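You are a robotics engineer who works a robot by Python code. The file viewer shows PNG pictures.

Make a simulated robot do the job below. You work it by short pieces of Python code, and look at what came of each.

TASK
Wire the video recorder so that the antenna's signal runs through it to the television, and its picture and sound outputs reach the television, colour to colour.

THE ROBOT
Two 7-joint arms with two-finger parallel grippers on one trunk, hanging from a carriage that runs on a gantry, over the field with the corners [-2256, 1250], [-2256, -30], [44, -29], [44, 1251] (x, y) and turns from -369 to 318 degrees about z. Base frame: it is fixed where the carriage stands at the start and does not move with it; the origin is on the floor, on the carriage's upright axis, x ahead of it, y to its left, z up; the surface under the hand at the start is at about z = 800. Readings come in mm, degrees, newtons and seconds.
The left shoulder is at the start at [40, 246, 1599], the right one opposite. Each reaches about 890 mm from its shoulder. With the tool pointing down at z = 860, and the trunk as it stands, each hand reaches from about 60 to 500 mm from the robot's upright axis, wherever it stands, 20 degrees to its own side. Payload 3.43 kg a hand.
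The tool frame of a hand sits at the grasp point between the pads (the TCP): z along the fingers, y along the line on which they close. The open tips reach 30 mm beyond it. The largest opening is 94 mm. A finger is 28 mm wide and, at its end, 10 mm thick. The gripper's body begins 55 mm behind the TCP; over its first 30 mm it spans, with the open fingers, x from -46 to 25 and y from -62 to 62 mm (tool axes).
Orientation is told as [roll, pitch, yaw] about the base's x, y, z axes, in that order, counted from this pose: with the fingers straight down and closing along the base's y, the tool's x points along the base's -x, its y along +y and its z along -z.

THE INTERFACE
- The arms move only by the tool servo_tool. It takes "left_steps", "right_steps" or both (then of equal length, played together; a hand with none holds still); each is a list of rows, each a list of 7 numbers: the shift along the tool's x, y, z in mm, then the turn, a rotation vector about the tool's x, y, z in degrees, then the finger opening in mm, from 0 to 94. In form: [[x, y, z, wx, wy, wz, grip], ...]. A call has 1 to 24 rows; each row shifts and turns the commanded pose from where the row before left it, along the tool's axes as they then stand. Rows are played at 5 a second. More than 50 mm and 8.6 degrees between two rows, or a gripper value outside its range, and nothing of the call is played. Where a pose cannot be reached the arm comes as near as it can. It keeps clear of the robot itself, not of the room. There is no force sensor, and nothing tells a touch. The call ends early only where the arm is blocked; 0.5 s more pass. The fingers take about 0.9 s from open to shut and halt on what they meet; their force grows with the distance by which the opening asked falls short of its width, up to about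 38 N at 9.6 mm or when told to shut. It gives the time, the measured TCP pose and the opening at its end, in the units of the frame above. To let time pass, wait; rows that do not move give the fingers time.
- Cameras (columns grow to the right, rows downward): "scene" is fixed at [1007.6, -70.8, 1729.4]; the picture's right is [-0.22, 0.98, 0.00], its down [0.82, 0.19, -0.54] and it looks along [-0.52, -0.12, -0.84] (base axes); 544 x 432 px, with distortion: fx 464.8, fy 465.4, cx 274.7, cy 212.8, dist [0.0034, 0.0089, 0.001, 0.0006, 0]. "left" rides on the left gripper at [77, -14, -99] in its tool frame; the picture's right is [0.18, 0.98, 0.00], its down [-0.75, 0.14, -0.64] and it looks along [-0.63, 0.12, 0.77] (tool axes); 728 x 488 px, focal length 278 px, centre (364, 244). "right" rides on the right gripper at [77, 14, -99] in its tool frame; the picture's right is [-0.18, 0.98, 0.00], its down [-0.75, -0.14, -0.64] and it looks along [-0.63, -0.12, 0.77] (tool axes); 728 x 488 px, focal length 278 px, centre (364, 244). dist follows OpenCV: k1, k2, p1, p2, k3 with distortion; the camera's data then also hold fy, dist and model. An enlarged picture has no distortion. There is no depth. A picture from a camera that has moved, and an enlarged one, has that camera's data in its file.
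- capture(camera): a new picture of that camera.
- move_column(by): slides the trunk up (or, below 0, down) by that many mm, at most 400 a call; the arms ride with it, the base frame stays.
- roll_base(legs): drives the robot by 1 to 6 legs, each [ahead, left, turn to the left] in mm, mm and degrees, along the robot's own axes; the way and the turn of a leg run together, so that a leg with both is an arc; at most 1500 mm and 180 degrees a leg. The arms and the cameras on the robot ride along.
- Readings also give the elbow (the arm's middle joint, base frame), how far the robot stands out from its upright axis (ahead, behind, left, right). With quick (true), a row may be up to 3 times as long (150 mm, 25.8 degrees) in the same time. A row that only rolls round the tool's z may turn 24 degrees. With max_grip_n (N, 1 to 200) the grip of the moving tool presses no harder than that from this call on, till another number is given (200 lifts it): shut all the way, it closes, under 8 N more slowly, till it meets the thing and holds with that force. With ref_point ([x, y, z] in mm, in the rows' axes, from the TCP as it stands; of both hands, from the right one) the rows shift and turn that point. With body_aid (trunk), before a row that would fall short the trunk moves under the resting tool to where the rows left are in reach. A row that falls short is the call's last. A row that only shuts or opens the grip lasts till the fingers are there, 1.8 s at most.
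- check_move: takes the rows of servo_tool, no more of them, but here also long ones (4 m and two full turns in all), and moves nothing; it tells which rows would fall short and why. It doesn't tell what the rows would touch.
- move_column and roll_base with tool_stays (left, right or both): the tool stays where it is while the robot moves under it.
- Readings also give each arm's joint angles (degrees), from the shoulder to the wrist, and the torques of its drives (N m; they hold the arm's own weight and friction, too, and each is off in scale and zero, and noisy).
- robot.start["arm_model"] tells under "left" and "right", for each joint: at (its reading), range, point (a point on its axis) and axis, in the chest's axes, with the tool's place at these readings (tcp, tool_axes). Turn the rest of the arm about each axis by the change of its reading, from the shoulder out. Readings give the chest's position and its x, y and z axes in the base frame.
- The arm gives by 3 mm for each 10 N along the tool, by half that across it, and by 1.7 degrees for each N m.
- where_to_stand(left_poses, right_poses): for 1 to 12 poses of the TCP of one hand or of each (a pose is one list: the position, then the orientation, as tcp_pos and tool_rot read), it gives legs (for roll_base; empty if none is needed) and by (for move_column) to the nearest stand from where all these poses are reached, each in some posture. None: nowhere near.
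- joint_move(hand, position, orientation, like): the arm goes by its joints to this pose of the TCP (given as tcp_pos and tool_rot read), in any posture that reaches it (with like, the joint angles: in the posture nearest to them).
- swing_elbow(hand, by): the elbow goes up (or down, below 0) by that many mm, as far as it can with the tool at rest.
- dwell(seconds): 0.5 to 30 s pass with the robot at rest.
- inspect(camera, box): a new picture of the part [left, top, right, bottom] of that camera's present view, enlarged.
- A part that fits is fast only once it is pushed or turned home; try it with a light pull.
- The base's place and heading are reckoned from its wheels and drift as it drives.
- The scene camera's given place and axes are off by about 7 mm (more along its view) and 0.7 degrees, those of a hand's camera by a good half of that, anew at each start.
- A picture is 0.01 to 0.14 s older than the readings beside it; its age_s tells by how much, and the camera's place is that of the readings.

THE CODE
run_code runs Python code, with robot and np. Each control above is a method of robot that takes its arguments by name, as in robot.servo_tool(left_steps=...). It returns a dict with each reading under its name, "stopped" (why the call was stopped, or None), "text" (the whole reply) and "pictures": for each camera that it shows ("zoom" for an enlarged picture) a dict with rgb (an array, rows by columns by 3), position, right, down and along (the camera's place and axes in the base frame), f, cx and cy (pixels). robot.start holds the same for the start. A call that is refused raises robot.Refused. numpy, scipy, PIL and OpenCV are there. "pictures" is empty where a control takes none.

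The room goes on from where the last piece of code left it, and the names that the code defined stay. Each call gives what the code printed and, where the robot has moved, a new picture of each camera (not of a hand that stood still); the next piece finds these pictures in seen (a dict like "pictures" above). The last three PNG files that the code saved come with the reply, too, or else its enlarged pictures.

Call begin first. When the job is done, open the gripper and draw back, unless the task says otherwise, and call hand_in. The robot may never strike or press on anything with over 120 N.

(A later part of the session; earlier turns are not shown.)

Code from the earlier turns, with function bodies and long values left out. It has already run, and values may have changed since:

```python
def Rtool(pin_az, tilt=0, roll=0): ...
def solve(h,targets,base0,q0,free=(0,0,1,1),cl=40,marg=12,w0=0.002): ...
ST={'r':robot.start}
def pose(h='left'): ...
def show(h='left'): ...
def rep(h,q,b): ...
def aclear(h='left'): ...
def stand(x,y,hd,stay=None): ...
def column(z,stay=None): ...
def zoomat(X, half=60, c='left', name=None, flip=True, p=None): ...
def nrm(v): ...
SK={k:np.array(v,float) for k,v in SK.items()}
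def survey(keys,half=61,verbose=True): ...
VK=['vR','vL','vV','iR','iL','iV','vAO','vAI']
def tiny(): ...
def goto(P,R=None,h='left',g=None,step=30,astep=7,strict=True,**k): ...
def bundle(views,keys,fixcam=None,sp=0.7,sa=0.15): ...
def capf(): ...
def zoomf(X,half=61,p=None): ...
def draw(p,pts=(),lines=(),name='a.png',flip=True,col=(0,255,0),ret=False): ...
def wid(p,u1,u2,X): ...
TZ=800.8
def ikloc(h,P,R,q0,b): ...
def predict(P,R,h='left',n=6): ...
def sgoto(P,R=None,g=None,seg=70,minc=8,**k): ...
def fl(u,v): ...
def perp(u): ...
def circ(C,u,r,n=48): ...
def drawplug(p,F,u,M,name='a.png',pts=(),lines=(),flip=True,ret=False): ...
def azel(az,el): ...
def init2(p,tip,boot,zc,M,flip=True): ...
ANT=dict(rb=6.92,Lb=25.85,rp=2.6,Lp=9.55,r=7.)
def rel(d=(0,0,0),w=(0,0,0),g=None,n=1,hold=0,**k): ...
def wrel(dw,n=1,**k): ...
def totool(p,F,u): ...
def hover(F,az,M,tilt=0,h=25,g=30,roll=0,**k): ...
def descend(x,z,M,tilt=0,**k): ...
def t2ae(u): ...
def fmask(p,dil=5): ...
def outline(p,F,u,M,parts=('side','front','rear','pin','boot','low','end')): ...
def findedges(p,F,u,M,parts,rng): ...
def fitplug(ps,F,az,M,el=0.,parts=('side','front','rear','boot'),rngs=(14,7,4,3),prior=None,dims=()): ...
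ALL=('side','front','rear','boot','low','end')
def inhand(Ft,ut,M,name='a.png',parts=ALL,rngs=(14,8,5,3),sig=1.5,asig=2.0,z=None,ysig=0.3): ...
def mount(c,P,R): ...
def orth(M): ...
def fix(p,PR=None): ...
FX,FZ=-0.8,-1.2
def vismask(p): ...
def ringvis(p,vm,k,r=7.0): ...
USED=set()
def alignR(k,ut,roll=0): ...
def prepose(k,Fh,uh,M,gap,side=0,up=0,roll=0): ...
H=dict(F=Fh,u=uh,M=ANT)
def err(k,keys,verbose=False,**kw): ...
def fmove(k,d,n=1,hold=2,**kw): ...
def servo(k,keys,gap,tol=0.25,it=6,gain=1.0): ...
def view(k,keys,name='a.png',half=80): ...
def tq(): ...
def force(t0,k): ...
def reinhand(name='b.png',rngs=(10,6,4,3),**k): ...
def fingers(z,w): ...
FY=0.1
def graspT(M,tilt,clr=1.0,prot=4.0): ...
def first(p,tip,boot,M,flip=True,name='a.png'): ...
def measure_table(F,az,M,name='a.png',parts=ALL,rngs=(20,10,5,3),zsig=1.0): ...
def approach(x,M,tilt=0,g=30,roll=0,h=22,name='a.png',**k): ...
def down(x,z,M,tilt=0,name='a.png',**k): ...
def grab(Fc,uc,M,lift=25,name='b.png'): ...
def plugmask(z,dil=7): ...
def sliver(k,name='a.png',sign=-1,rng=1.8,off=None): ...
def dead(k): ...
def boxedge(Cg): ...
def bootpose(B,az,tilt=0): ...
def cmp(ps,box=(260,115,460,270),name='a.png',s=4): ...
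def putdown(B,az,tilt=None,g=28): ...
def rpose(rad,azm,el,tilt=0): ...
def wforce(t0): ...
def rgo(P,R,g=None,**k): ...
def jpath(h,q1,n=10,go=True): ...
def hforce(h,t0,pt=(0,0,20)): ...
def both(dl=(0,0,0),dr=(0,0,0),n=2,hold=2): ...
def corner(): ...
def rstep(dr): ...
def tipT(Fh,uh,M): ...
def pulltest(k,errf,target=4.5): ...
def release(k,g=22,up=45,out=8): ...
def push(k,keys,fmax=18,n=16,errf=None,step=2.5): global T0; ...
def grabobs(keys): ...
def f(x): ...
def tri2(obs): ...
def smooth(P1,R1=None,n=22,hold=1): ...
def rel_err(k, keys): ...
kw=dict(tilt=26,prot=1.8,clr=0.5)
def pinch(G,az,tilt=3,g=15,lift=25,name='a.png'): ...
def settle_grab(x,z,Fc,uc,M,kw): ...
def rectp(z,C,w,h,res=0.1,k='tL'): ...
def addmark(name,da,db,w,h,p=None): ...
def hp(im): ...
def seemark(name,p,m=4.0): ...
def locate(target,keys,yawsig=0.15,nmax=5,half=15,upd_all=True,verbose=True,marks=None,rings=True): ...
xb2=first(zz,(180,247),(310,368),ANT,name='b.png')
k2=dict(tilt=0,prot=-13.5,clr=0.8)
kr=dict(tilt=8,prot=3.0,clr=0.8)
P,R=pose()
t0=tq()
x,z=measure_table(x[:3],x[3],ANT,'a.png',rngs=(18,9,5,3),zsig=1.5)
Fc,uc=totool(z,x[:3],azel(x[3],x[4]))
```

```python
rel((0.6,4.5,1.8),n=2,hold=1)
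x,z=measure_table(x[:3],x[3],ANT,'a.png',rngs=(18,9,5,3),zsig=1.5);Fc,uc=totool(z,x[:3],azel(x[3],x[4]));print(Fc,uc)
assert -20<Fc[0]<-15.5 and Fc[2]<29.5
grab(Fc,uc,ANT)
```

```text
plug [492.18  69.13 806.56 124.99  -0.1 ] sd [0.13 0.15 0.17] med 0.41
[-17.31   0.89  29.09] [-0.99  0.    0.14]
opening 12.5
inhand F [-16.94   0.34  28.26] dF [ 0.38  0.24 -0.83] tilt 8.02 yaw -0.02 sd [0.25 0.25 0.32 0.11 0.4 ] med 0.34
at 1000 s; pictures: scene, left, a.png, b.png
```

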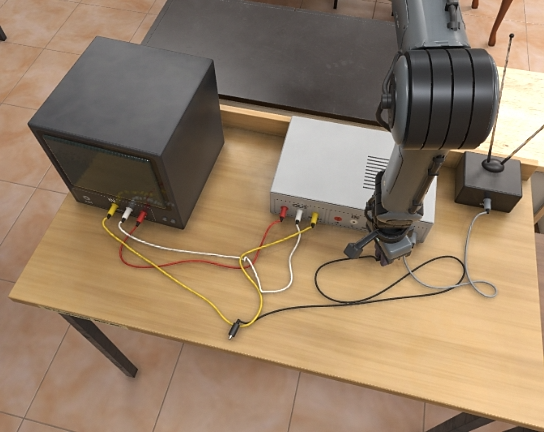

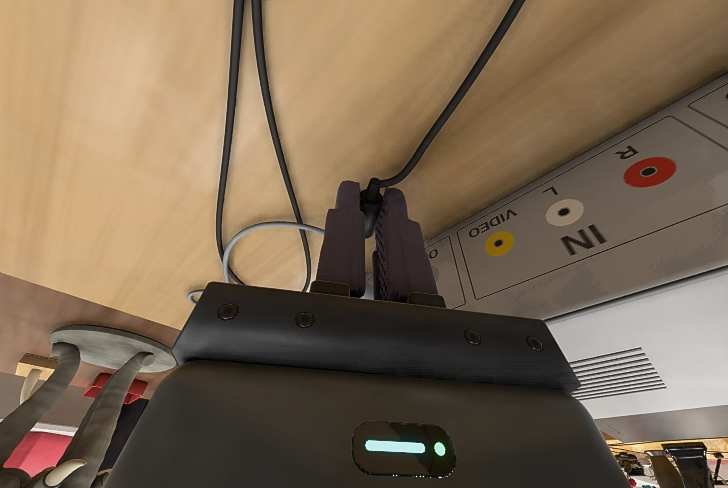

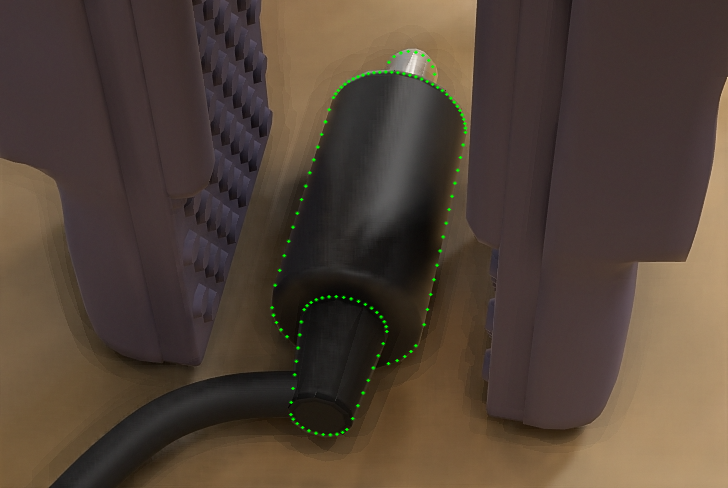

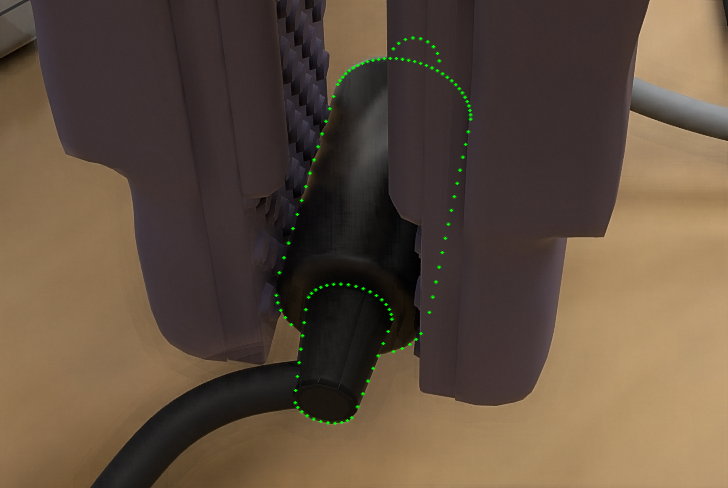

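```python
P,R=prepose('vAO',H['F'],H['u'],ANT,24,up=2,side=-30);print(predict(P,R))
smooth(P+[10,0,8],R,n=16)
sgoto(P,R,step=10,astep=5);rel(hold=2)
F0,u0=H['F'].copy(),H['u'].copy()
F,u=reinhand('b.png')
e,p=err('vAO',VK,verbose=True)
USED.add('vAO');print('IN sockets only minus all',rel_err('vAO',VK));USED.discard('vAO')
view('vAO',VK,half=110);show('left');print(aclear('left'))
```

```text
((129, 'vcr'), array([  21.89,   98.63, -119.97,  120.41,    6.54,  -14.28,  -12.47]), np.float64(0.001138080582266737))
left joints allow a turn about the tool's z of: [160.0, -190.0]
inhand F [-17.9    0.54  29.37] dF [-0.97  0.2   1.1 ] tilt 6.55 yaw -0.14 sd [0.27 0.06 0.25 0.09 0.35] med 0.53
locate vAO ['vAO', 'iR'] shift [ 0.05  0.78 -0.3  -0.01 -0.01] sd [0.29 0.08 0.23] rms 0.37
  gap 26.01 side -29.10 up 2.02 | yaw 0.14 pitch -0.07 tcp [487.3, 37.9, 863.1]
IN sockets only minus all [-0.74 -0.54 -0.55]
t 1005.4 left [487.3, 37.9, 863.1] [-0.1, -7.9, -179.7] open 12.5 q [19.9, 98.6, -118.2, 120.1, 6.7, -14.0, -12.2] elb [623.0, 17.7, 1399.1] base [  40.9  -26.3  -84.  1379.7]
{'vcr': (131, 44)}
at 1005 s; pictures: scene, left, b.png, a.png
```

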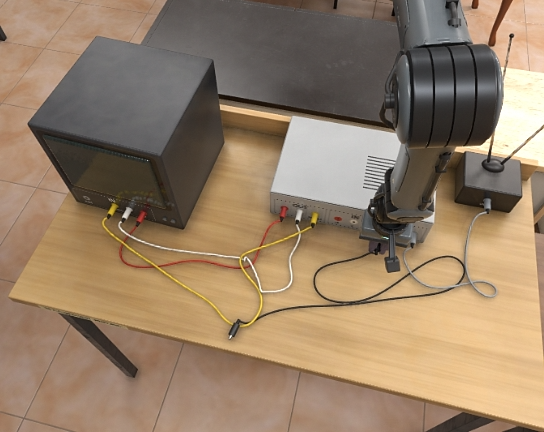

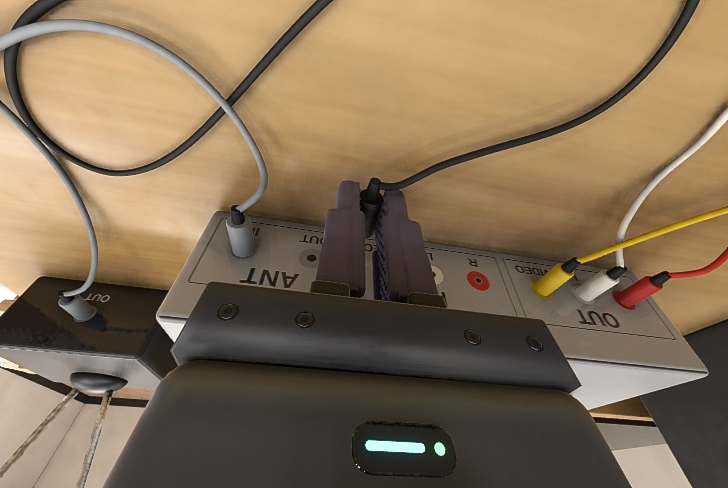

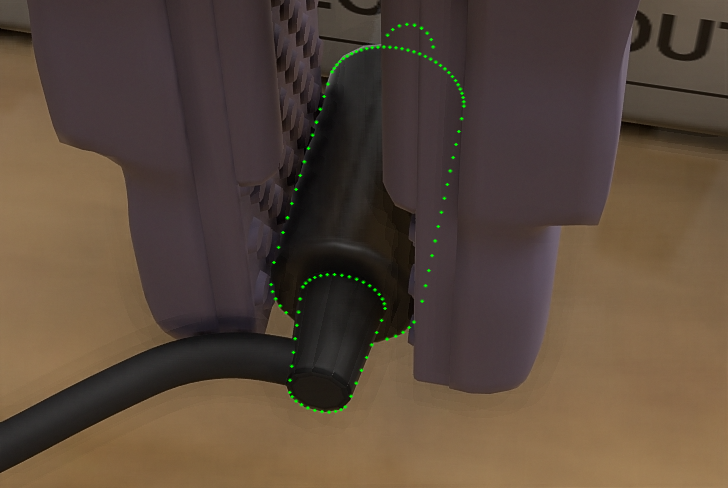

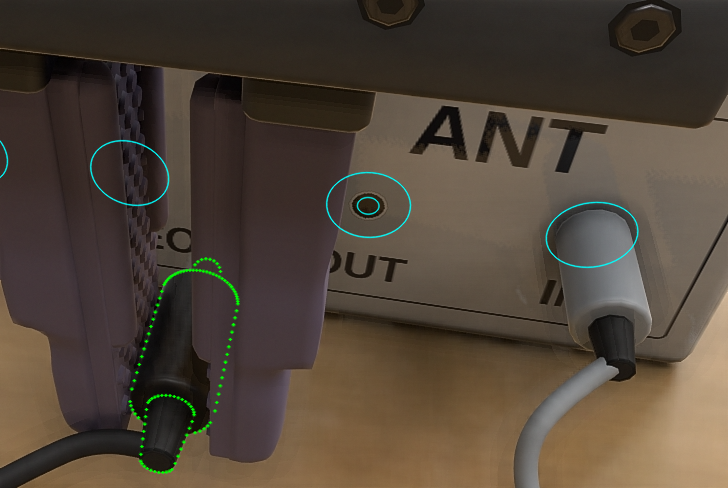

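```python
t=np.radians(7.7);H.update(F=np.array([-17.3,0.3,28.75]),u=np.array([-np.cos(t),0,np.sin(t)]))
P,R=prepose('vAO',H['F'],H['u'],ANT,9,up=0.5)
sgoto(P,R,step=8,astep=3);rel(hold=2)
e,p=err('vAO',VK,verbose=True)
e,p=servo('vAO',VK,3.0,tol=0.45,gain=0.75)
ok=push('vAO',VK);print(ok)
view('vAO',VK)
```

```text
locate vAO ['iV', 'iL', 'iR'] shift [-1.16 -0.85 -0.62 -0.06  0.04] sd [0.38 0.21 0.35] rms 0.39
  gap 8.16 side 0.01 up 2.11 | yaw -0.33 pitch 0.21 tcp [468.1, 66.8, 864.1]
  gap 8.18 side 0.02 up 2.13 | yaw -0.33 pitch 0.21 tcp [468.1, 66.8, 864.1]
  gap 4.64 side 0.45 up 0.90 | yaw -0.38 pitch 0.23 tcp [464.9, 67.5, 863.6]
  gap 3.42 side -0.73 up 0.68 | yaw -0.41 pitch 0.21 tcp [463.7, 66.1, 863.2]
  gap 3.44 side 0.75 up 0.88 | yaw -0.31 pitch 0.23 tcp [463.7, 67.9, 863.2]
  gap 3.21 side 0.76 up -0.30 | yaw -0.33 pitch 0.23 tcp [463.1, 66.1, 862.0]
  gap 2.58 side -1.00 up -0.45 | yaw -0.35 pitch 0.19 tcp [462.8, 65.0, 861.1]
  gap 3.34 side 0.26 up -0.46 | yaw -0.36 pitch 0.21 tcp [463.9, 67.1, 862.3]
  gap 3.33 side 0.26 up -0.47 | yaw -0.36 pitch 0.21 tcp [463.9, 67.1, 862.3]
  gap 0.85 side -0.35 up -0.60 | yaw -0.36 pitch 0.20 tcp [462.1, 66.2, 861.2]
     force [-0.1 -0.1  0.7]
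  gap -1.53 side 0.17 up -1.08 | yaw -0.38 pitch 0.08 tcp [458.8, 66.6, 861.3]
     force [-0.3 -0.4  1. ]
  gap -2.17 side 0.20 up -0.82 | yaw -0.34 pitch -0.11 tcp [458.3, 65.5, 861.6]
     force [-2.9 -0.7  3.4]
  gap -3.85 side 0.16 up -0.83 | yaw -0.40 pitch -0.46 tcp [455.8, 66.4, 862.6]
     force [-5.6 -0.5  7.2]
  gap -5.14 side 0.26 up -0.87 | yaw -0.30 pitch -0.77 tcp [455.0, 65.9, 862.1]
     force [-7.6 -1.   9.7]
  gap -6.24 side 0.23 up -0.94 | yaw -0.31 pitch -1.02 tcp [454.2, 66.4, 862.2]
     force [-9.5 -1.3 11.1]
  gap -6.98 side 0.19 up -1.04 | yaw -0.30 pitch -1.22 tcp [452.0, 66.2, 862.7]
     force [-11.4  -1.9  12.2]
  gap -10.86 side 0.20 up -1.06 | yaw -0.27 pitch -0.81 tcp [449.0, 66.1, 861.7]
     force [-9.1 -1.8  9.6]
  gap -10.84 side 0.22 up -1.03 | yaw -0.25 pitch -1.06 tcp [448.9, 66.1, 861.8]
     force [-12.1  -2.2   8.6]
True
at 1018 s; pictures: scene, left, a.png
```

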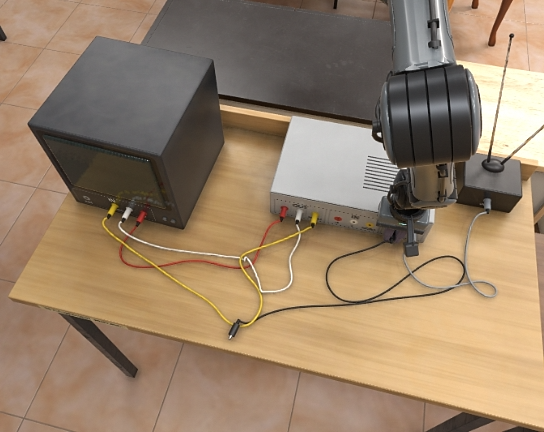

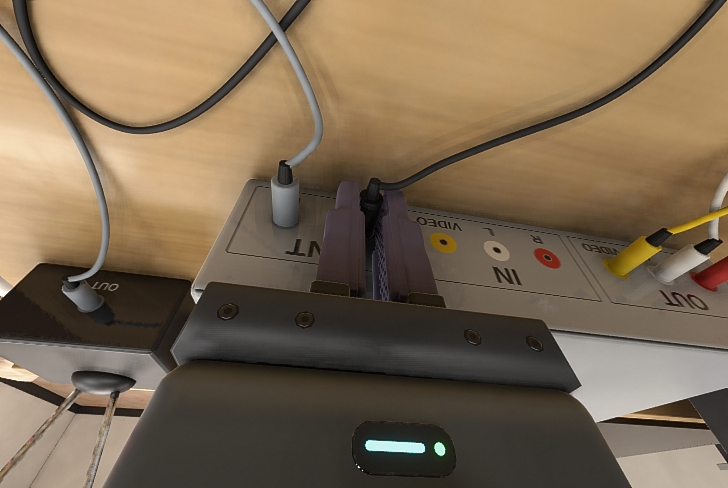

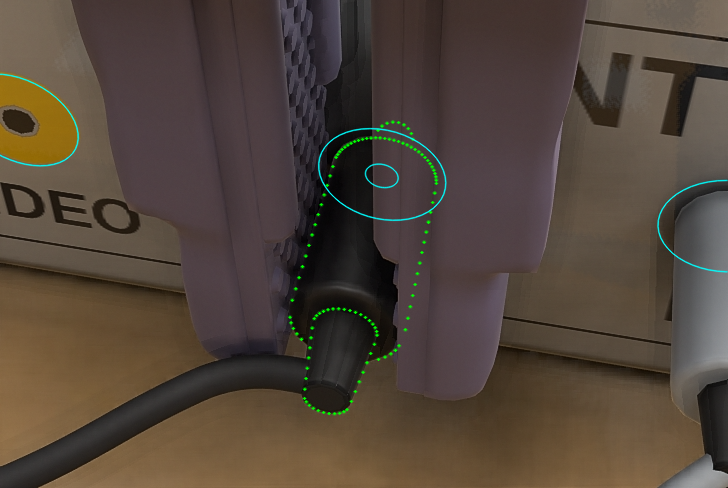

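```python
e=pulltest('vAO',lambda:err('vAO',VK)[0])
if e[0]<-9.5:
    release('vAO',g=24)
    fmove('vAO',(12,-42,0),n=3,hold=2)
    z=zoomf(SK['vAO']+[15,20,0],100);draw(z)
print(USED);show('left')
```

```text
gap -10.88 side 0.21 up -0.97 | yaw -0.29 pitch -0.45 tcp [449.1, 66.1, 861.5]
     pull [-5.5 -1.3  6.1]
  gap -10.82 side 0.26 up -0.85 | yaw -0.24 pitch 0.29 tcp [449.4, 66.1, 861.2]
     pull [ 2.8 -1.8  5.1]
  gap -10.89 side 0.21 up -0.91 | yaw -0.24 pitch 0.60 tcp [448.5, 66.5, 860.3]
     pull [ 5.1 -2.3  3.8]
{'vAI', 'vL', 'ant', 'vAO', 'vV', 'tL', 'tV', 'tR', 'vR'}
t 1025.5 left [472.7, 23.2, 909.1] [0.1, -8.1, -179.1] open 23.5 q [20.7, 106.8, -115.5, 129.3, 2.3, -15.6, -13.3] elb [616.8, 27.3, 1439.1] base [  41.2  -25.7  -84.  1377.9]
at 1026 s; pictures: scene, left, a.png
```

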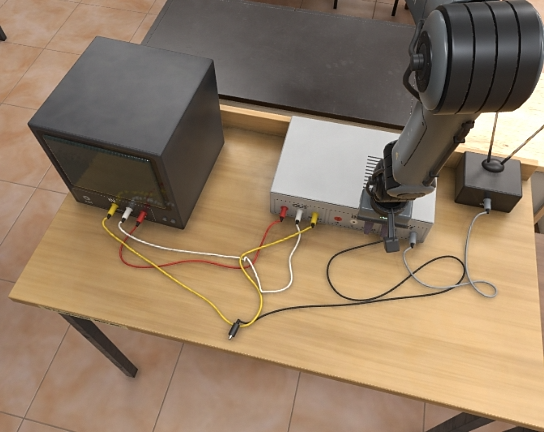

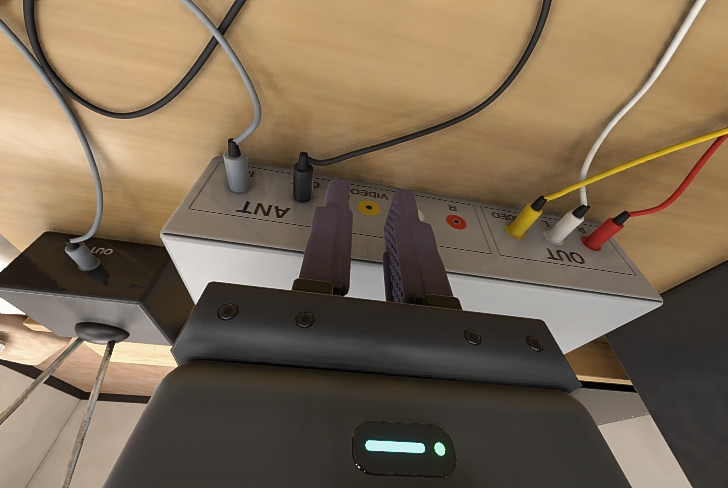

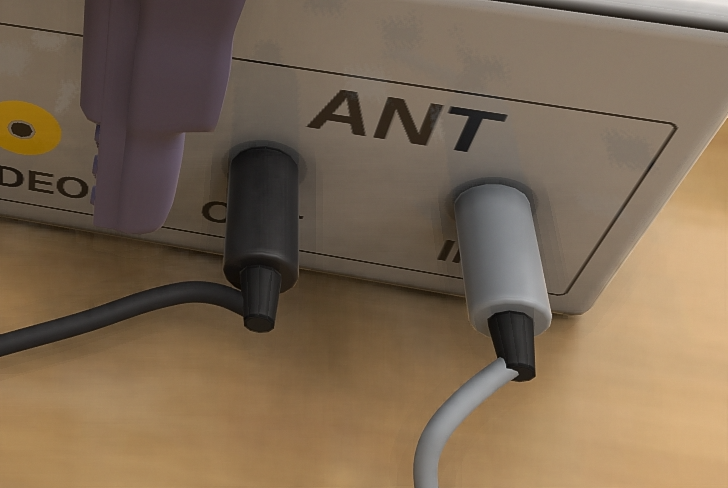

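```python
fmove('vAO',(60,0,30),n=3)
sgoto((640,-100,950),Rtool(-100,0),g=26)
sgoto((735,-235,905),Rtool(-25,0),g=26);rel(hold=2);show('left')
zz=zoomf(xb2[:3]-azel(xb2[3],0)*15,70);draw(zz,pts=[xb2[:3]])
Ft,ut=graspT(ANT,0,prot=-13.5,clr=0.8);R=Rtool(xb2[3],0);print(predict(xb2[:3]-R@Ft,R))
```

```text
t 1032.7 left [736.3, -235.9, 906.2] [0.1, -0.1, -25.3] open 25.4 q [41.6, 87.7, -81.8, 78.0, -50.2, 5.9, 141.3] elb [631.2, -41.9, 1349.3] base [  41.   -26.1  -84.  1379.7]
((164, 'table'), array([ 35.18,  79.5 , -85.02,  68.03, -40.56,   8.22, 157.23]), np.float64(0.0006646597290969956))
at 1033 s; pictures: scene, left, a.png
```

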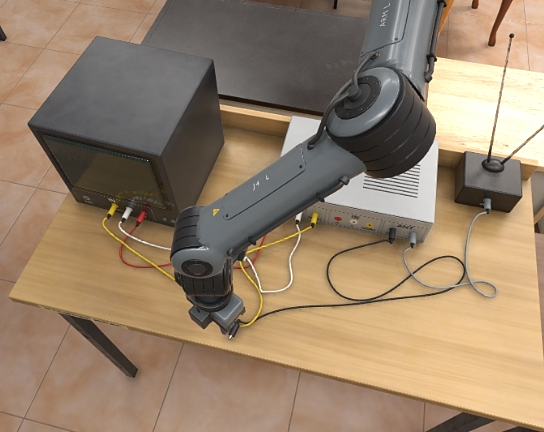

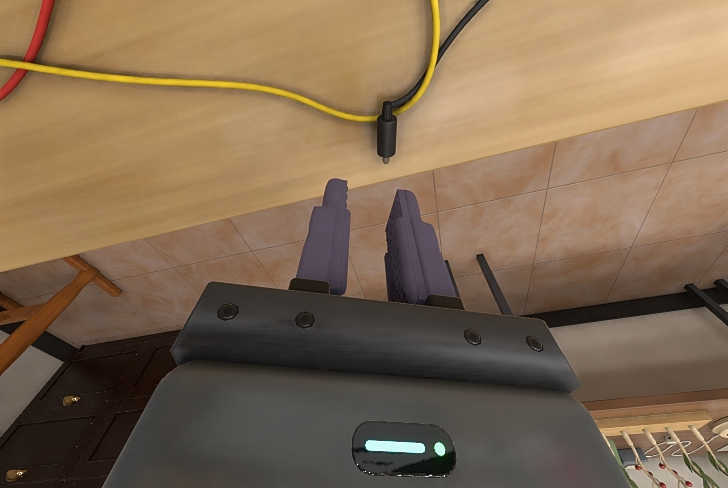

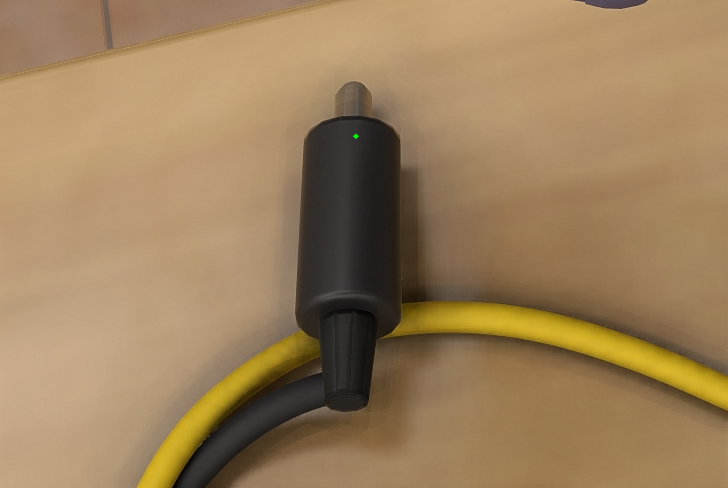

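```python
x=first(zz,(353,85),(347,402),ANT,name=None)
x,z=approach(x,ANT,g=26,name=None,**k2)
x,z,Fc,uc=down(x,z,ANT,**k2)
assert np.linalg.norm(Fc-graspT(ANT,0,prot=-13.5,clr=0.8)[0])<3
rel(g=0,hold=3);print('opening',ST['r']['left_opening'])
H.update(F=np.array([Fc[0],FY,Fc[2]]),u=nrm([uc[0],0,uc[2]]),M=ANT)
wrel((0,0,12),n=2,hold=1)
smooth((690,-290,846),Rtool(-80,0),n=20);show('left')
z=zoomat((290,300),130,c='scene',name='z1.png')
```

```text
first 42.6 [ 738.5  -221.42  807.31  -12.57   -1.09] 0.54
plug [ 739.69 -221.22  804.25  -13.07   -2.93] sd [0.13 0.04 0.19] med 0.91
{} [ 36.1  82.5 -83.8  71.3 -42.7   8.1 153.5]
 to go [  0.51   1.35 -24.96] yaw err -0.65
plug [ 740.17 -220.85  804.43  -13.35   -2.8 ] sd [0.16 0.04 0.19] med 1.05
 to go [ 1.28  0.3  -6.41] yaw err -0.86
plug [ 740.12 -221.93  803.77  -13.31   -2.57] sd [0.16 0.04 0.2 ] med 1.04
 at grasp [-2.53 -0.34 26.2 ] want [-1.3  0.1 22.6] world [ 1.08 -0.69 -3.61]
Traceback (most recent call last):
  File "code195", line 4, in <module>
    assert np.linalg.norm(Fc-graspT(ANT,0,prot=-13.5,clr=0.8)[0])<3
           ^^^^^^^^^^^^^^^^^^^^^^^^^^^^^^^^^^^^^^^^^^^^^^^^^^^^^^^^
AssertionError
at 1036 s; pictures: scene, left, a.png
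```

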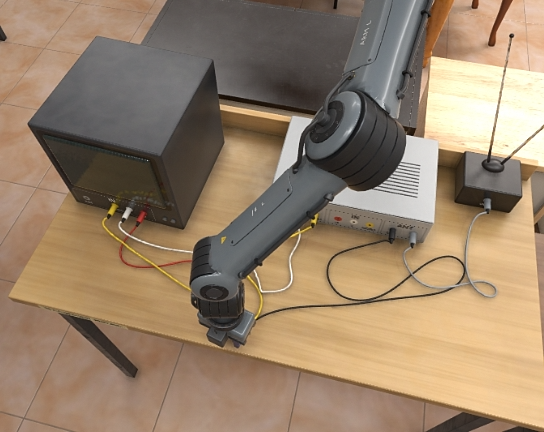

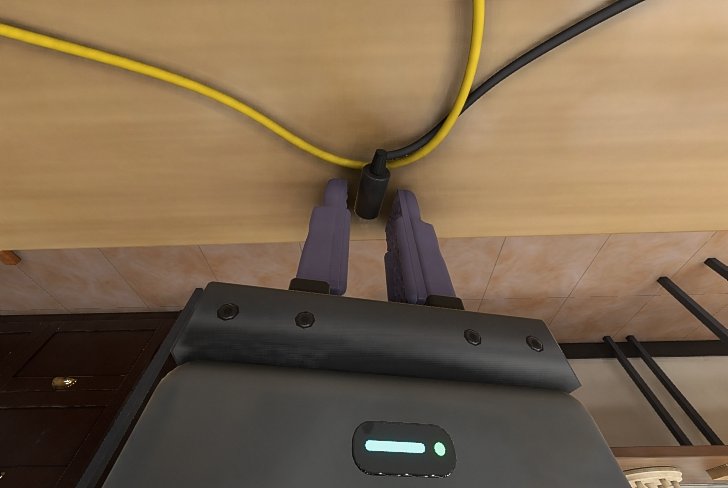

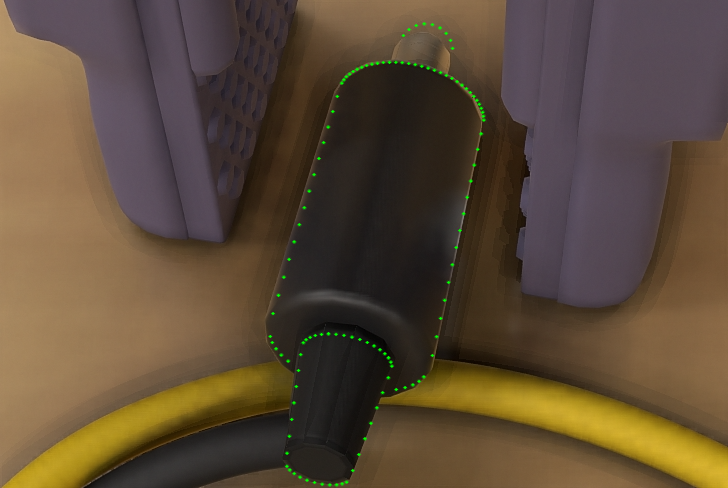

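```python
P,R=pose();print('tip height',(P+R@np.array([0,0,30+FZ]))[2]-TZ)
t0=tq();wrel((0,0,3.5),hold=2);print(force(t0,'vAO'))
P,R=pose();print('tip height',(P+R@np.array([0,0,30+FZ]))[2]-TZ)
z=zoomf(x[:3]-azel(x[3],0)*15,61)
xx,sd,m=fitplug([z],np.array([x[0]-1.5,x[1],TZ+7]),x[3],ANT,parts=ALL,rngs=(20,10,5,3),prior=lambda x:np.array([(x[2]-TZ-7)/0.5,x[4]*0.05]))
print(xx,sd,m);drawplug(z,xx[:3],azel(xx[3],xx[4]),ANT,'a.png');print(totool(z,xx[:3],azel(xx[3],xx[4])))
```

```text
tip height 0.3007018356846629
[-0.54  0.71  3.65]
tip height 0.3007456995129587
[ 736.84 -221.49  807.32  -11.97  -10.69] [0.12 0.03 0.15 0.07 0.2 ] 0.3325984373464709
(array([ 0.81, -0.64, 22.66]), array([-0.98,  0.01,  0.18]))
at 1037 s; pictures: scene, a.png
```

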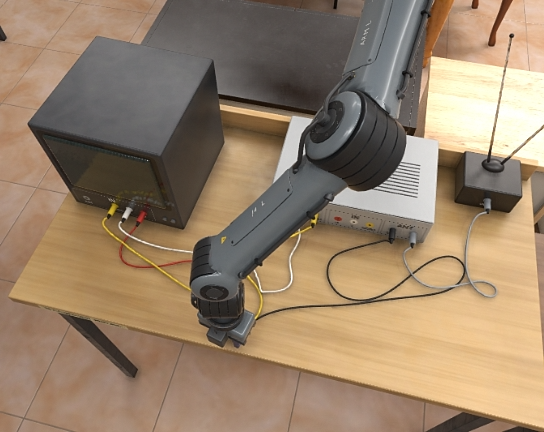

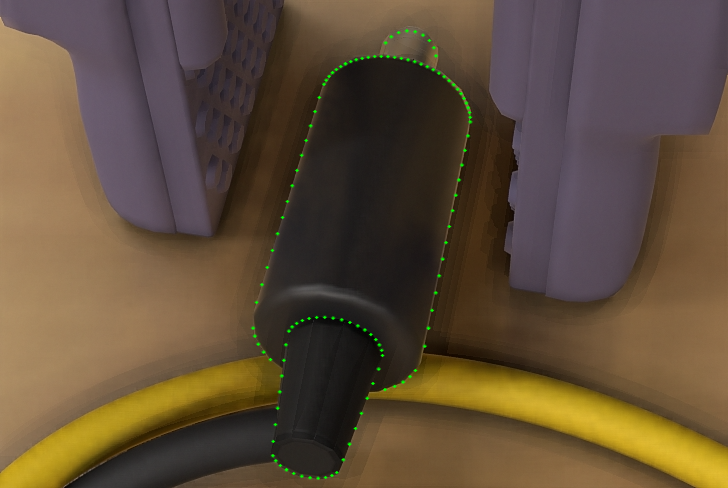

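```python
Fc,uc=totool(z,xx[:3],azel(xx[3],xx[4]))
wrel((0,0,1.5),hold=1)
rel(g=0,hold=3);print('opening',ST['r']['left_opening'])
H.update(F=np.array([Fc[0],FY,Fc[2]+0.5]),u=nrm([uc[0],0,uc[2]]),M=ANT)
wrel((0,0,14),n=2,hold=1)
F,u=reinhand('b.png');H.update(F=F,u=nrm([u[0],0,u[2]]))
smooth((700,-295,850),Rtool(-80,8),n=20);show('left')
z=zoomat((290,300),130,c='scene',name='z1.png')
```

```text
opening 12.4
inhand F [ 1.6   0.38 22.92] dF [ 0.79  0.28 -0.23] tilt 11.18 yaw -0.00 sd [0.13 0.04 0.18 0.09 0.22] med 0.47
left joints allow a turn about the tool's z of: [270.0, -80.0]
t 1044.0 left [701.3, -295.9, 850.2] [-0.1, -8.1, -80.4] open 12.4 q [39.5, 80.0, -84.0, 76.2, -37.4, 2.0, 90.5] elb [623.8, -66.9, 1312.6] base [  41.   -26.1  -84.  1379.7]
at 1044 s; pictures: scene, left, b.png, z1.png
```

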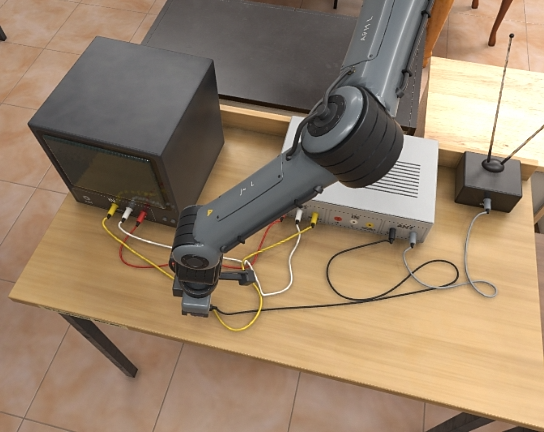

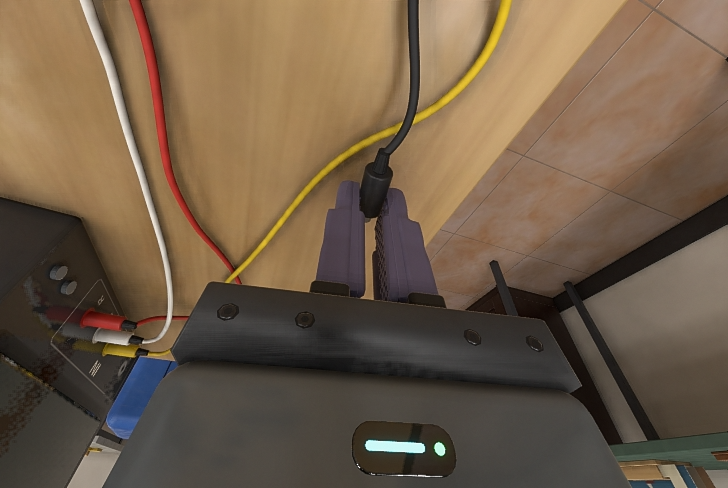

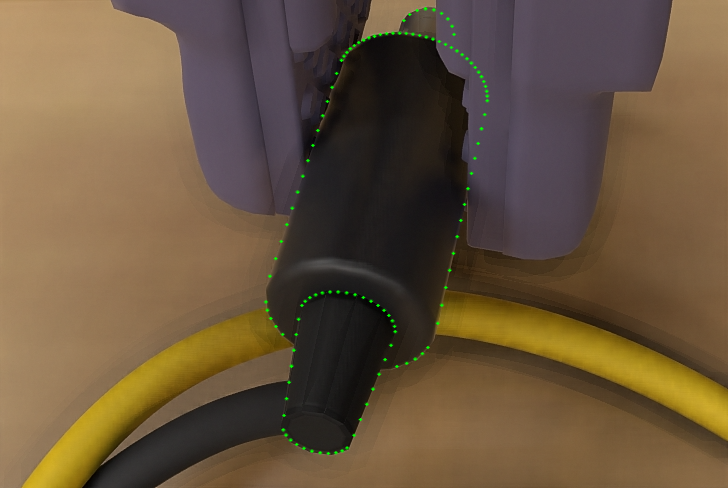

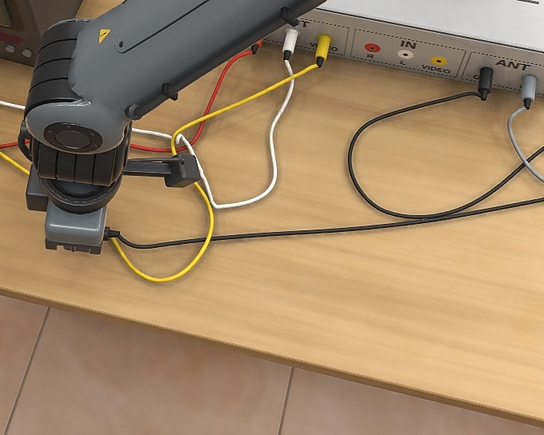

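```python
Ft,ut=graspT(ANT,26,prot=1.8,clr=0.5)
for roll in (0,12,-12):
  for hd,ch in [(-117,1278),(-117,1240),(-125,1278),(-125,1240),(-110,1260),(-132,1260)]:
    T=[prepose('tA',Ft,ut,ANT,g,roll=roll) for g in (-10,30)]
    c,q,b=solve('left',T,[41,-27,hd,ch],[-30,103,-45,62,5,58,40],free=(0,0,0,0),cl=45)
    print(roll,hd,ch,round(c,2),rep('left',q[0],b),'|',np.round(q[1]))
```

```text
0 -117 1278 1509.56 q=[-65. 105.  -5.  58.  -4.  57.  41.] elb=[ 493. -404. 1286.] armclear tv 36 | [-65. 103.  -6.  54.  -3.  59.  39.]
0 -117 1240 6.5 q=[-55. 109. -22.  60.  12.  60.  54.] elb=[ 486. -409. 1274.] armclear tv 39 | [-65. 105.  -6.  49.  -2.  67.  41.]
0 -125 1278 30.36 q=[-42.  98. -37.  56.  12.  59.  50.] elb=[ 475. -426. 1283.] armclear tv 37 | [-65.  93.  -8.  46.  -2.  66.  37.]
0 -125 1240 0.02 q=[-43. 104. -49.  57.  38.  57.  71.] elb=[ 463. -437. 1267.] armclear tv 43 | [-22.  97. -54.  51.   7.  67.  45.]
0 -110 1260 4063.46 q=[-65. 114.  -3.  62.  -3.  55.  44.] elb=[ 502. -384. 1290.] armclear tv 36 | [-65. 112.  -3.  58.  -3.  56.  42.]
0 -132 1260 0.71 q=[-28.  93. -75.  47.  55.  55.  82.] elb=[ 448. -451. 1247.] armclear tv 41 | [-55.  84. -36.  33.  47.  70.  76.]
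12 -117 1278 4.17 q=[-41.  99. -22.  65.  -3.  48.  32.] elb=[ 521. -370. 1288.] armclear tv 43 | [-63.  97.  -2.  55.  -1.  55.  31.]
12 -117 1240 0.0 q=[-34. 106. -39.  69.  14.  48.  45.] elb=[ 509. -380. 1290.] armclear tv 45 | [-31. 101. -35.  60.   2.  55.  36.]
12 -125 1278 0.01 q=[-25.  99. -62.  63.  32.  46.  55.] elb=[ 484. -415. 1294.] armclear tv 48 | [-25.  93. -62.  50.  35.  53.  58.]
12 -125 1240 0.01 q=[-15. 104. -72.  68.  33.  46.  56.] elb=[ 481. -413. 1290.] armclear tv 47 | [-13.  98. -77.  55.  40.  52.  61.]
12 -110 1260 293.75 q=[-62. 107.   1.  64.  -4.  48.  35.] elb=[ 527. -357. 1279.] armclear tv 43 | [-65. 106.   0.  59.   0.  52.  36.]
12 -132 1260 0.06 q=[-32.  96. -80.  55.  63.  36.  77.] elb=[ 446. -454. 1260.] armclear tv 47 | [-54.  84. -50.  34.  67.  48.  84.]
-12 -117 1278 10805.94 q=[-65. 110.  -8.  58.  -5.  61.  47.] elb=[ 476. -421. 1297.] armclear tv 29 | [-65. 108. -10.  54.  -5.  62.  45.]
-12 -117 1240 3005.37 q=[-65. 112. -10.  54.  -3.  69.  50.] elb=[ 470. -426. 1263.] armclear tv 25 | [-65. 109. -11.  50.  -2.  70.  48.]
-12 -125 1278 3268.0 q=[-65. 100. -13.  51.  -3.  68.  46.] elb=[ 458. -444. 1273.] armclear tv 25 | [-65.  98. -14.  47.  -2.  69.  44.]
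-12 -125 1240 375.5 q=[-57. 102. -24.  50.   9.  73.  56.] elb=[ 455. -446. 1248.] armclear tv 24 | [-65.  99. -15.  43.   1.  76.  47.]
-12 -110 1260 17071.58 q=[-65. 119.  -6.  61.  -5.  59.  50.] elb=[ 485. -400. 1300.] armclear tv 30 | [-65. 117.  -7.  58.  -5.  60.  47.]
-12 -132 1260 14.3 q=[-54.  92. -36.  42.  30.  74.  71.] elb=[ 443. -455. 1235.] armclear tv 23 | [  2.  85. -84.  28.   6.  84.  49.]
at 1044 s; pictures: none, as the robot has not moved
```

```python
wrel((0,0,15),n=2,hold=1)
column(1300,'left');show('left')
stand(41,-27,-123,'left');show('left')
column(1268,'left');show('left');print(aclear('left'))
```

```text
t 1046.5 left [699.7, -295.2, 864.6] [-0.1, -8.1, -80.4] open 12.4 q [49.6, 90.7, -83.1, 88.8, -48.5, 0.9, 92.4] elb [630.6, -26.9, 1285.1] base [  41.2  -25.   -84.  1300.5]

t 1052.3 left [701.2, -290.8, 864.0] [-0.1, -8.3, -80.1] open 12.4 q [54.8, 124.9, -143.5, 90.5, 2.1, 16.9, 105.5] elb [554.3, -212.3, 1384.0] base [  41.2  -25.8 -122.6 1299.9]

t 1053.6 left [701.3, -290.9, 866.4] [-0.1, -8.3, -80.1] open 12.4 q [48.8, 128.2, -137.8, 93.9, 1.1, 18.3, 105.4] elb [544.4, -207.8, 1378.8] base [  38.9  -26.8 -122.5 1268.8]
{}
at 1054 s; pictures: scene, right, left
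```

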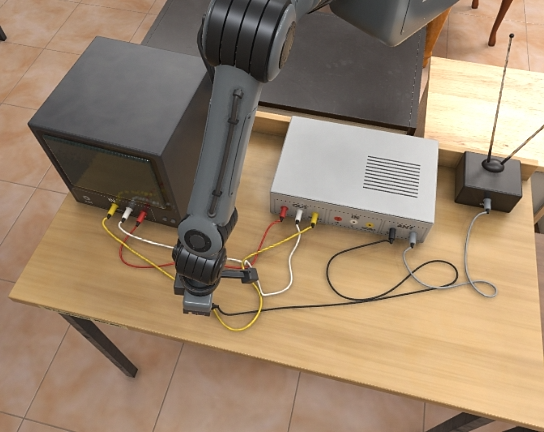

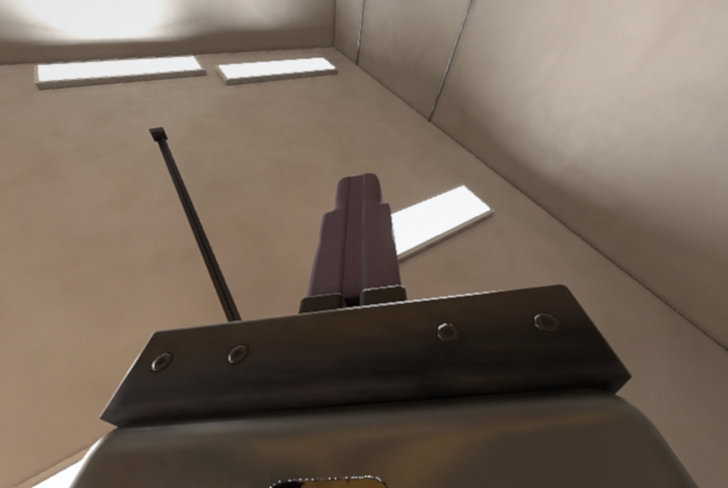

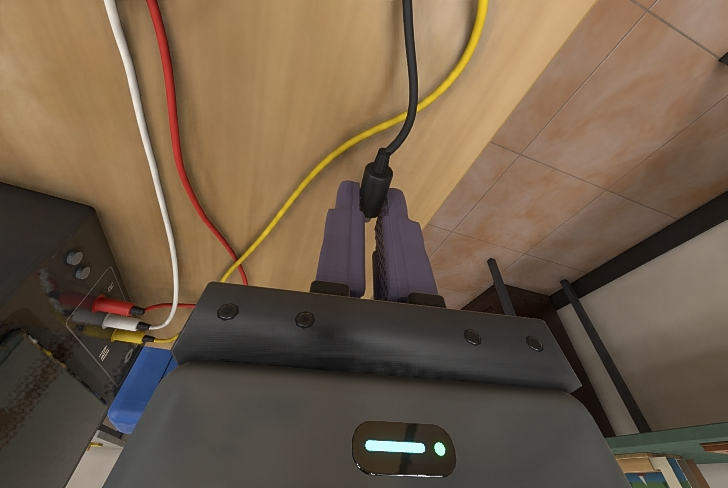

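```python
smooth((705,-430,852),Rtool(-88,10),n=14)
z=zoomat((380,300),130,c='scene',name='z0.png')
smooth((695,-560,852),Rtool(-100,11),n=14)
z=zoomat((380,300),130,c='scene',name='z1.png');show('left')
```

```text
left joints allow a turn about the tool's z of: [310.0, -120.0]
left joints allow a turn about the tool's z of: [320.0, -160.0]
t 1059.8 left [695.7, -560.4, 849.5] [0.2, -10.9, -100.1] open 12.4 q [43.0, 102.8, -111.0, 64.0, -14.1, 31.8, 99.0] elb [528.1, -339.3, 1297.0] base [  39.   -26.8 -122.5 1268.8]
at 1060 s; pictures: scene, left, z0.png, z1.png
```

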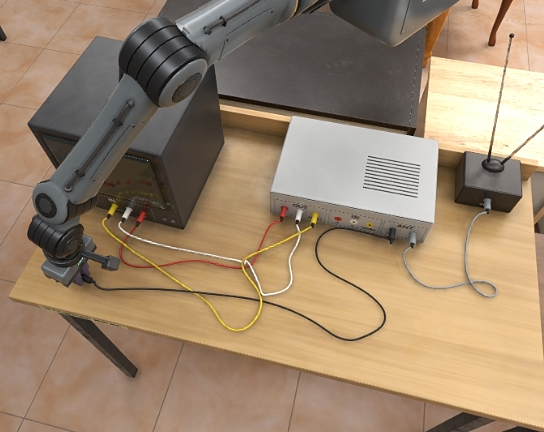

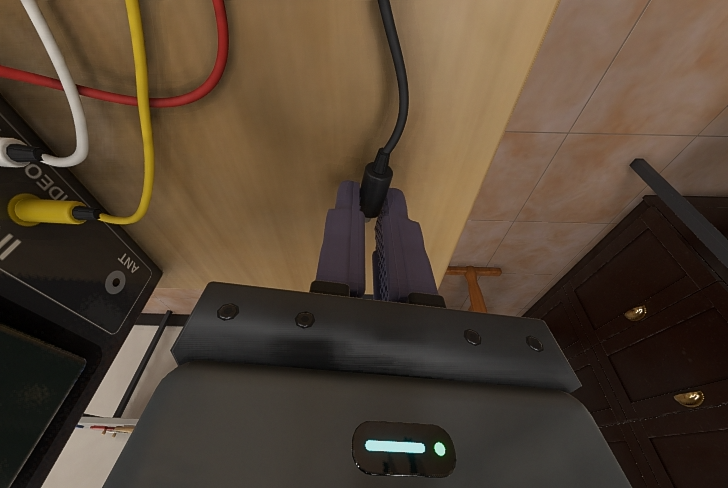

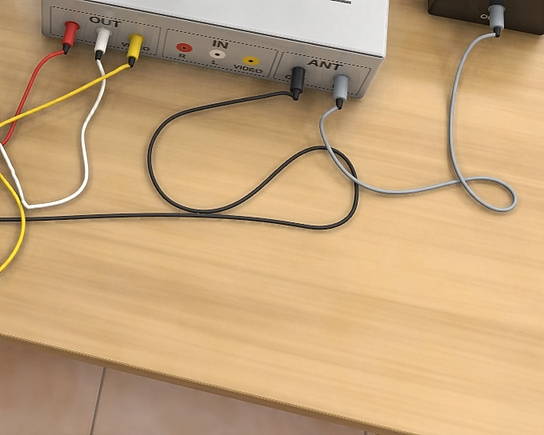

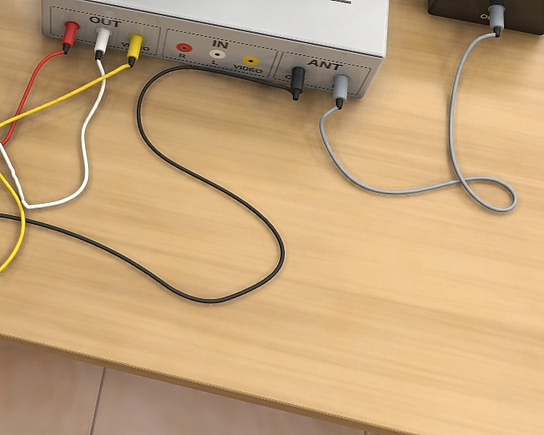

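```python
smooth((680,-562,845),Rtool(-105,11.2),n=5)
p=capf();zc=(p['P']+p['R']@H['F'])[2];P,R=pose();lowz=(P+R@np.array([14+FX,0,30+FZ]))[2];print(zc,lowz)
wrel((0,0,max(TZ+7+0.5-zc,TZ+0.6-lowz)),n=3,hold=2)
p=capf();Fw=p['P']+p['R']@H['F'];azw=t2ae(p['R']@H['u'])[0];print(Fw,azw)
rel(g=24,hold=5);wrel((0,0,28),n=3,hold=5)
zz=zoomf(Fw-azel(azw,0)*15,70);draw(zz)
```

```text
left joints allow a turn about the tool's z of: [310.0, -160.0]
822.7824833088246 815.1105014367124
[ 679.44 -564.58  809.67] -104.99792712753603
at 1066 s; pictures: scene, left, a.png
```

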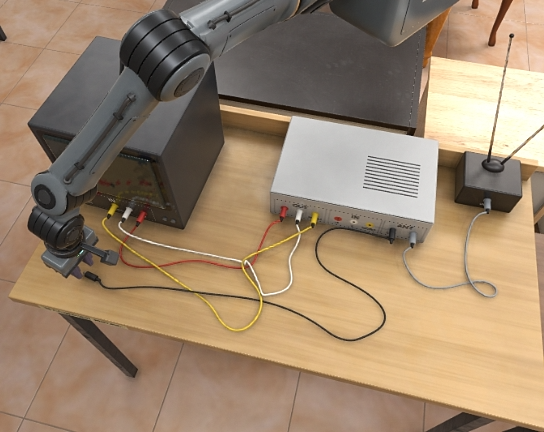

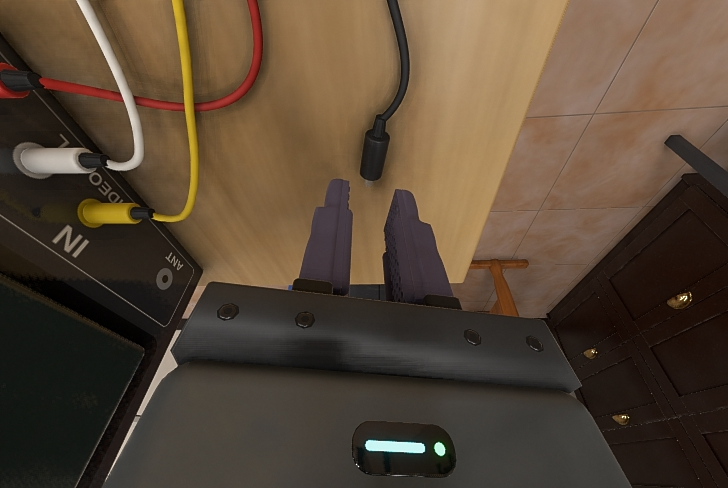

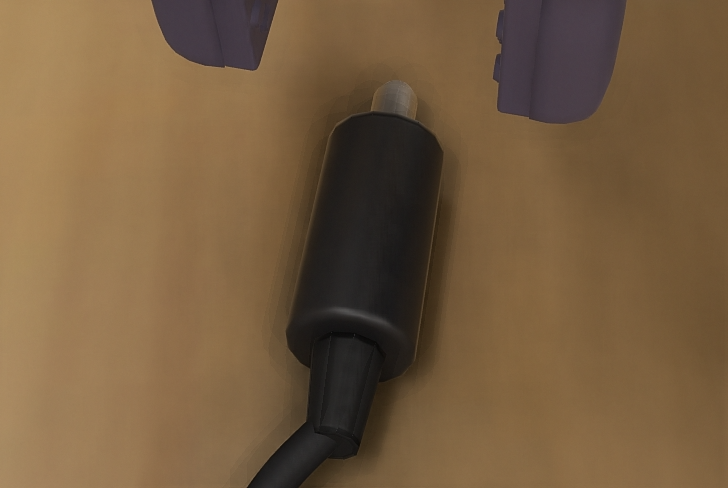

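```python
def measure_table(F,az,M,name='a.png',parts=ALL,rngs=(20,10,5,3),zsig=1.0):
    z=zoomf(np.array(F)-azel(az,0)*15,61);zc=TZ+M['r']
    x,sd,m=fitplug([z],F,az,M,parts=parts,rngs=(rngs[0],)+tuple(rngs),prior=lambda x:np.array([(x[2]-zc)/zsig,x[4]*0.2]))
    if name: drawplug(z,x[:3],azel(x[3],x[4]),M,name)
    print('plug',x,'sd',sd[:3],'med',round(m,2));return x,z
x=first(zz,(397,84),(334,445),ANT,name=None)
x,z=measure_table(x[:3],x[3],ANT,'c.png')
Ft,ut=graspT(ANT,26,prot=1.8,clr=0.5);R=Rtool(x[3],26);print(predict(x[:3]-R@Ft,R))
```

```text
first 45.4 [ 680.01 -563.8   807.55 -102.58    0.86] 0.55
plug [ 679.9  -565.18  806.05 -102.68    2.48] sd [0.04 0.17 0.2 ] med 0.58
((84, 'tv'), array([  58.41,  106.38, -136.49,   69.68,   14.31,   24.89,  103.84]), np.float64(0.005821576262469704))
at 1066 s; pictures: c.png
```

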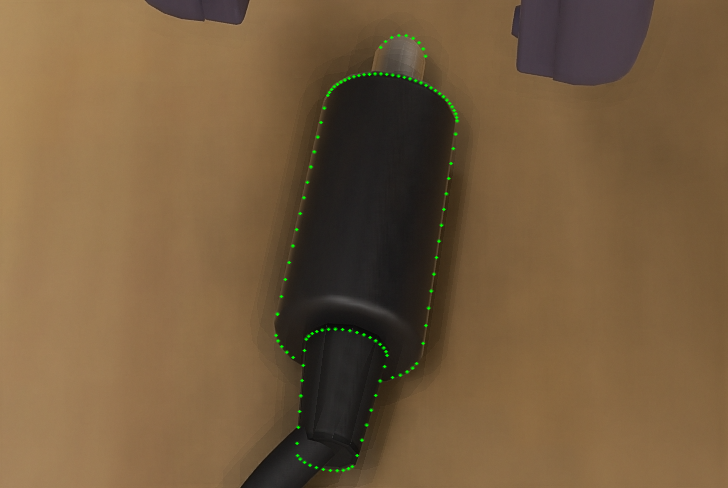

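```python
print(ANT)
for drb in (0,-0.08,-0.16,-0.24):
    Mb=dict(ANT);Mb['rb']+=drb
    xx,sd,m=fitplug([z],x[:3],x[3],Mb,parts=ALL,rngs=(10,5,3),prior=lambda x:np.array([(x[2]-TZ-7)/3,x[4]*0.2]))
    print(drb,xx,round(m,2))
for parts in [('front','rear','boot'),('side','front','rear'),('side','boot','front')]:
    xx,sd,m=fitplug([z],x[:3],x[3],ANT,parts=parts,rngs=(10,5,3),prior=lambda x:np.array([(x[2]-TZ-7)/3,x[4]*2]));print(parts,xx,round(m,2))
print(ALL)
```

```text
{'rb': 6.92, 'Lb': 25.9, 'rp': 2.6, 'Lp': 9.55, 'r': 7.0, 'b0': 3.85, 'b1': 2.62, 'bl': 9.85}
0 [ 679.9  -565.28  805.93 -102.69    2.56] 0.54
-0.08 [ 680.01 -564.8   806.61 -102.52    2.22] 0.56
-0.16 [ 680.1  -564.21  807.41 -102.4     1.8 ] 0.32
-0.24 [ 680.16 -563.55  808.31 -102.37    1.29] 0.36
('front', 'rear', 'boot') [ 680.13 -563.43  808.01 -102.41    0.46] 0.62
('side', 'front', 'rear') [ 680.04 -564.19  807.09 -102.32    1.17] 0.47
('side', 'boot', 'front') [ 679.98 -565.1   805.84 -102.18   -0.33] 0.3
('side', 'front', 'rear', 'boot', 'low', 'end')
at 1066 s; pictures: none, as the robot has not moved
```

```python
ANT['rb']=6.74
x,z=measure_table(x[:3],x[3],ANT,None)
x,z=approach(x,ANT,g=28,name=None,**kw)
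x,z,Fc,uc=down(x,z,ANT,**kw)
P,R=pose();print('corner height',(P+R@np.array([14+FX,0,30+FZ]))[2]-TZ)
settle_grab(x,z,Fc,uc,ANT,kw)
```

```text
plug [ 680.1  -564.01  807.67 -102.42    1.62] sd [0.03 0.15 0.18] med 0.32
goto off by [-3.46 -3.59 -0.65] 0.3 | 
plug [ 679.16 -564.84  807.85 -102.11   -0.21] sd [0.04 0.33 0.21] med 0.35
{} [  55.   110.7 -128.1   74.1    8.4   24.7  100.2]
 to go [  1.7    2.12 -21.45] yaw err 0.20
plug [ 679.14 -564.19  807.97 -101.94   -0.34] sd [0.04 0.34 0.17] med 0.35
 to go [-0.26  0.63 -3.77] yaw err 0.38
plug [ 679.69 -562.8   808.3  -101.78   -0.61] sd [0.04 0.33 0.16] med 0.34
 at grasp [-13.2    0.96  34.96] want [-13.89   0.1   34.78] world [ 0.96  0.34 -0.46]
corner height 1.329766343425831
plug [ 678.97 -562.73  808.32 -101.87   -0.55] sd [0.04 0.33 0.16] med 0.37
[-14.31  -0.74  34.82] [-0.89  0.01  0.45] [-0.91 -0.21  0.14]
opening 12.3
inhand F [-13.87  -0.1   33.86] dF [ 0.44 -0.2  -0.97] tilt 27.00 yaw -0.14 sd [0.05 0.37 0.18 0.08 0.21] med 0.24
t 1073.0 left [687.3, -536.0, 858.7] [0.1, -26.1, -102.5] open 12.3 q [54.7, 111.3, -127.7, 74.0, 8.4, 25.4, 100.1] elb [552.5, -288.8, 1307.4] base [  39.   -26.8 -122.5 1268.7]
at 1073 s; pictures: scene, left, a.png, b.png
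```

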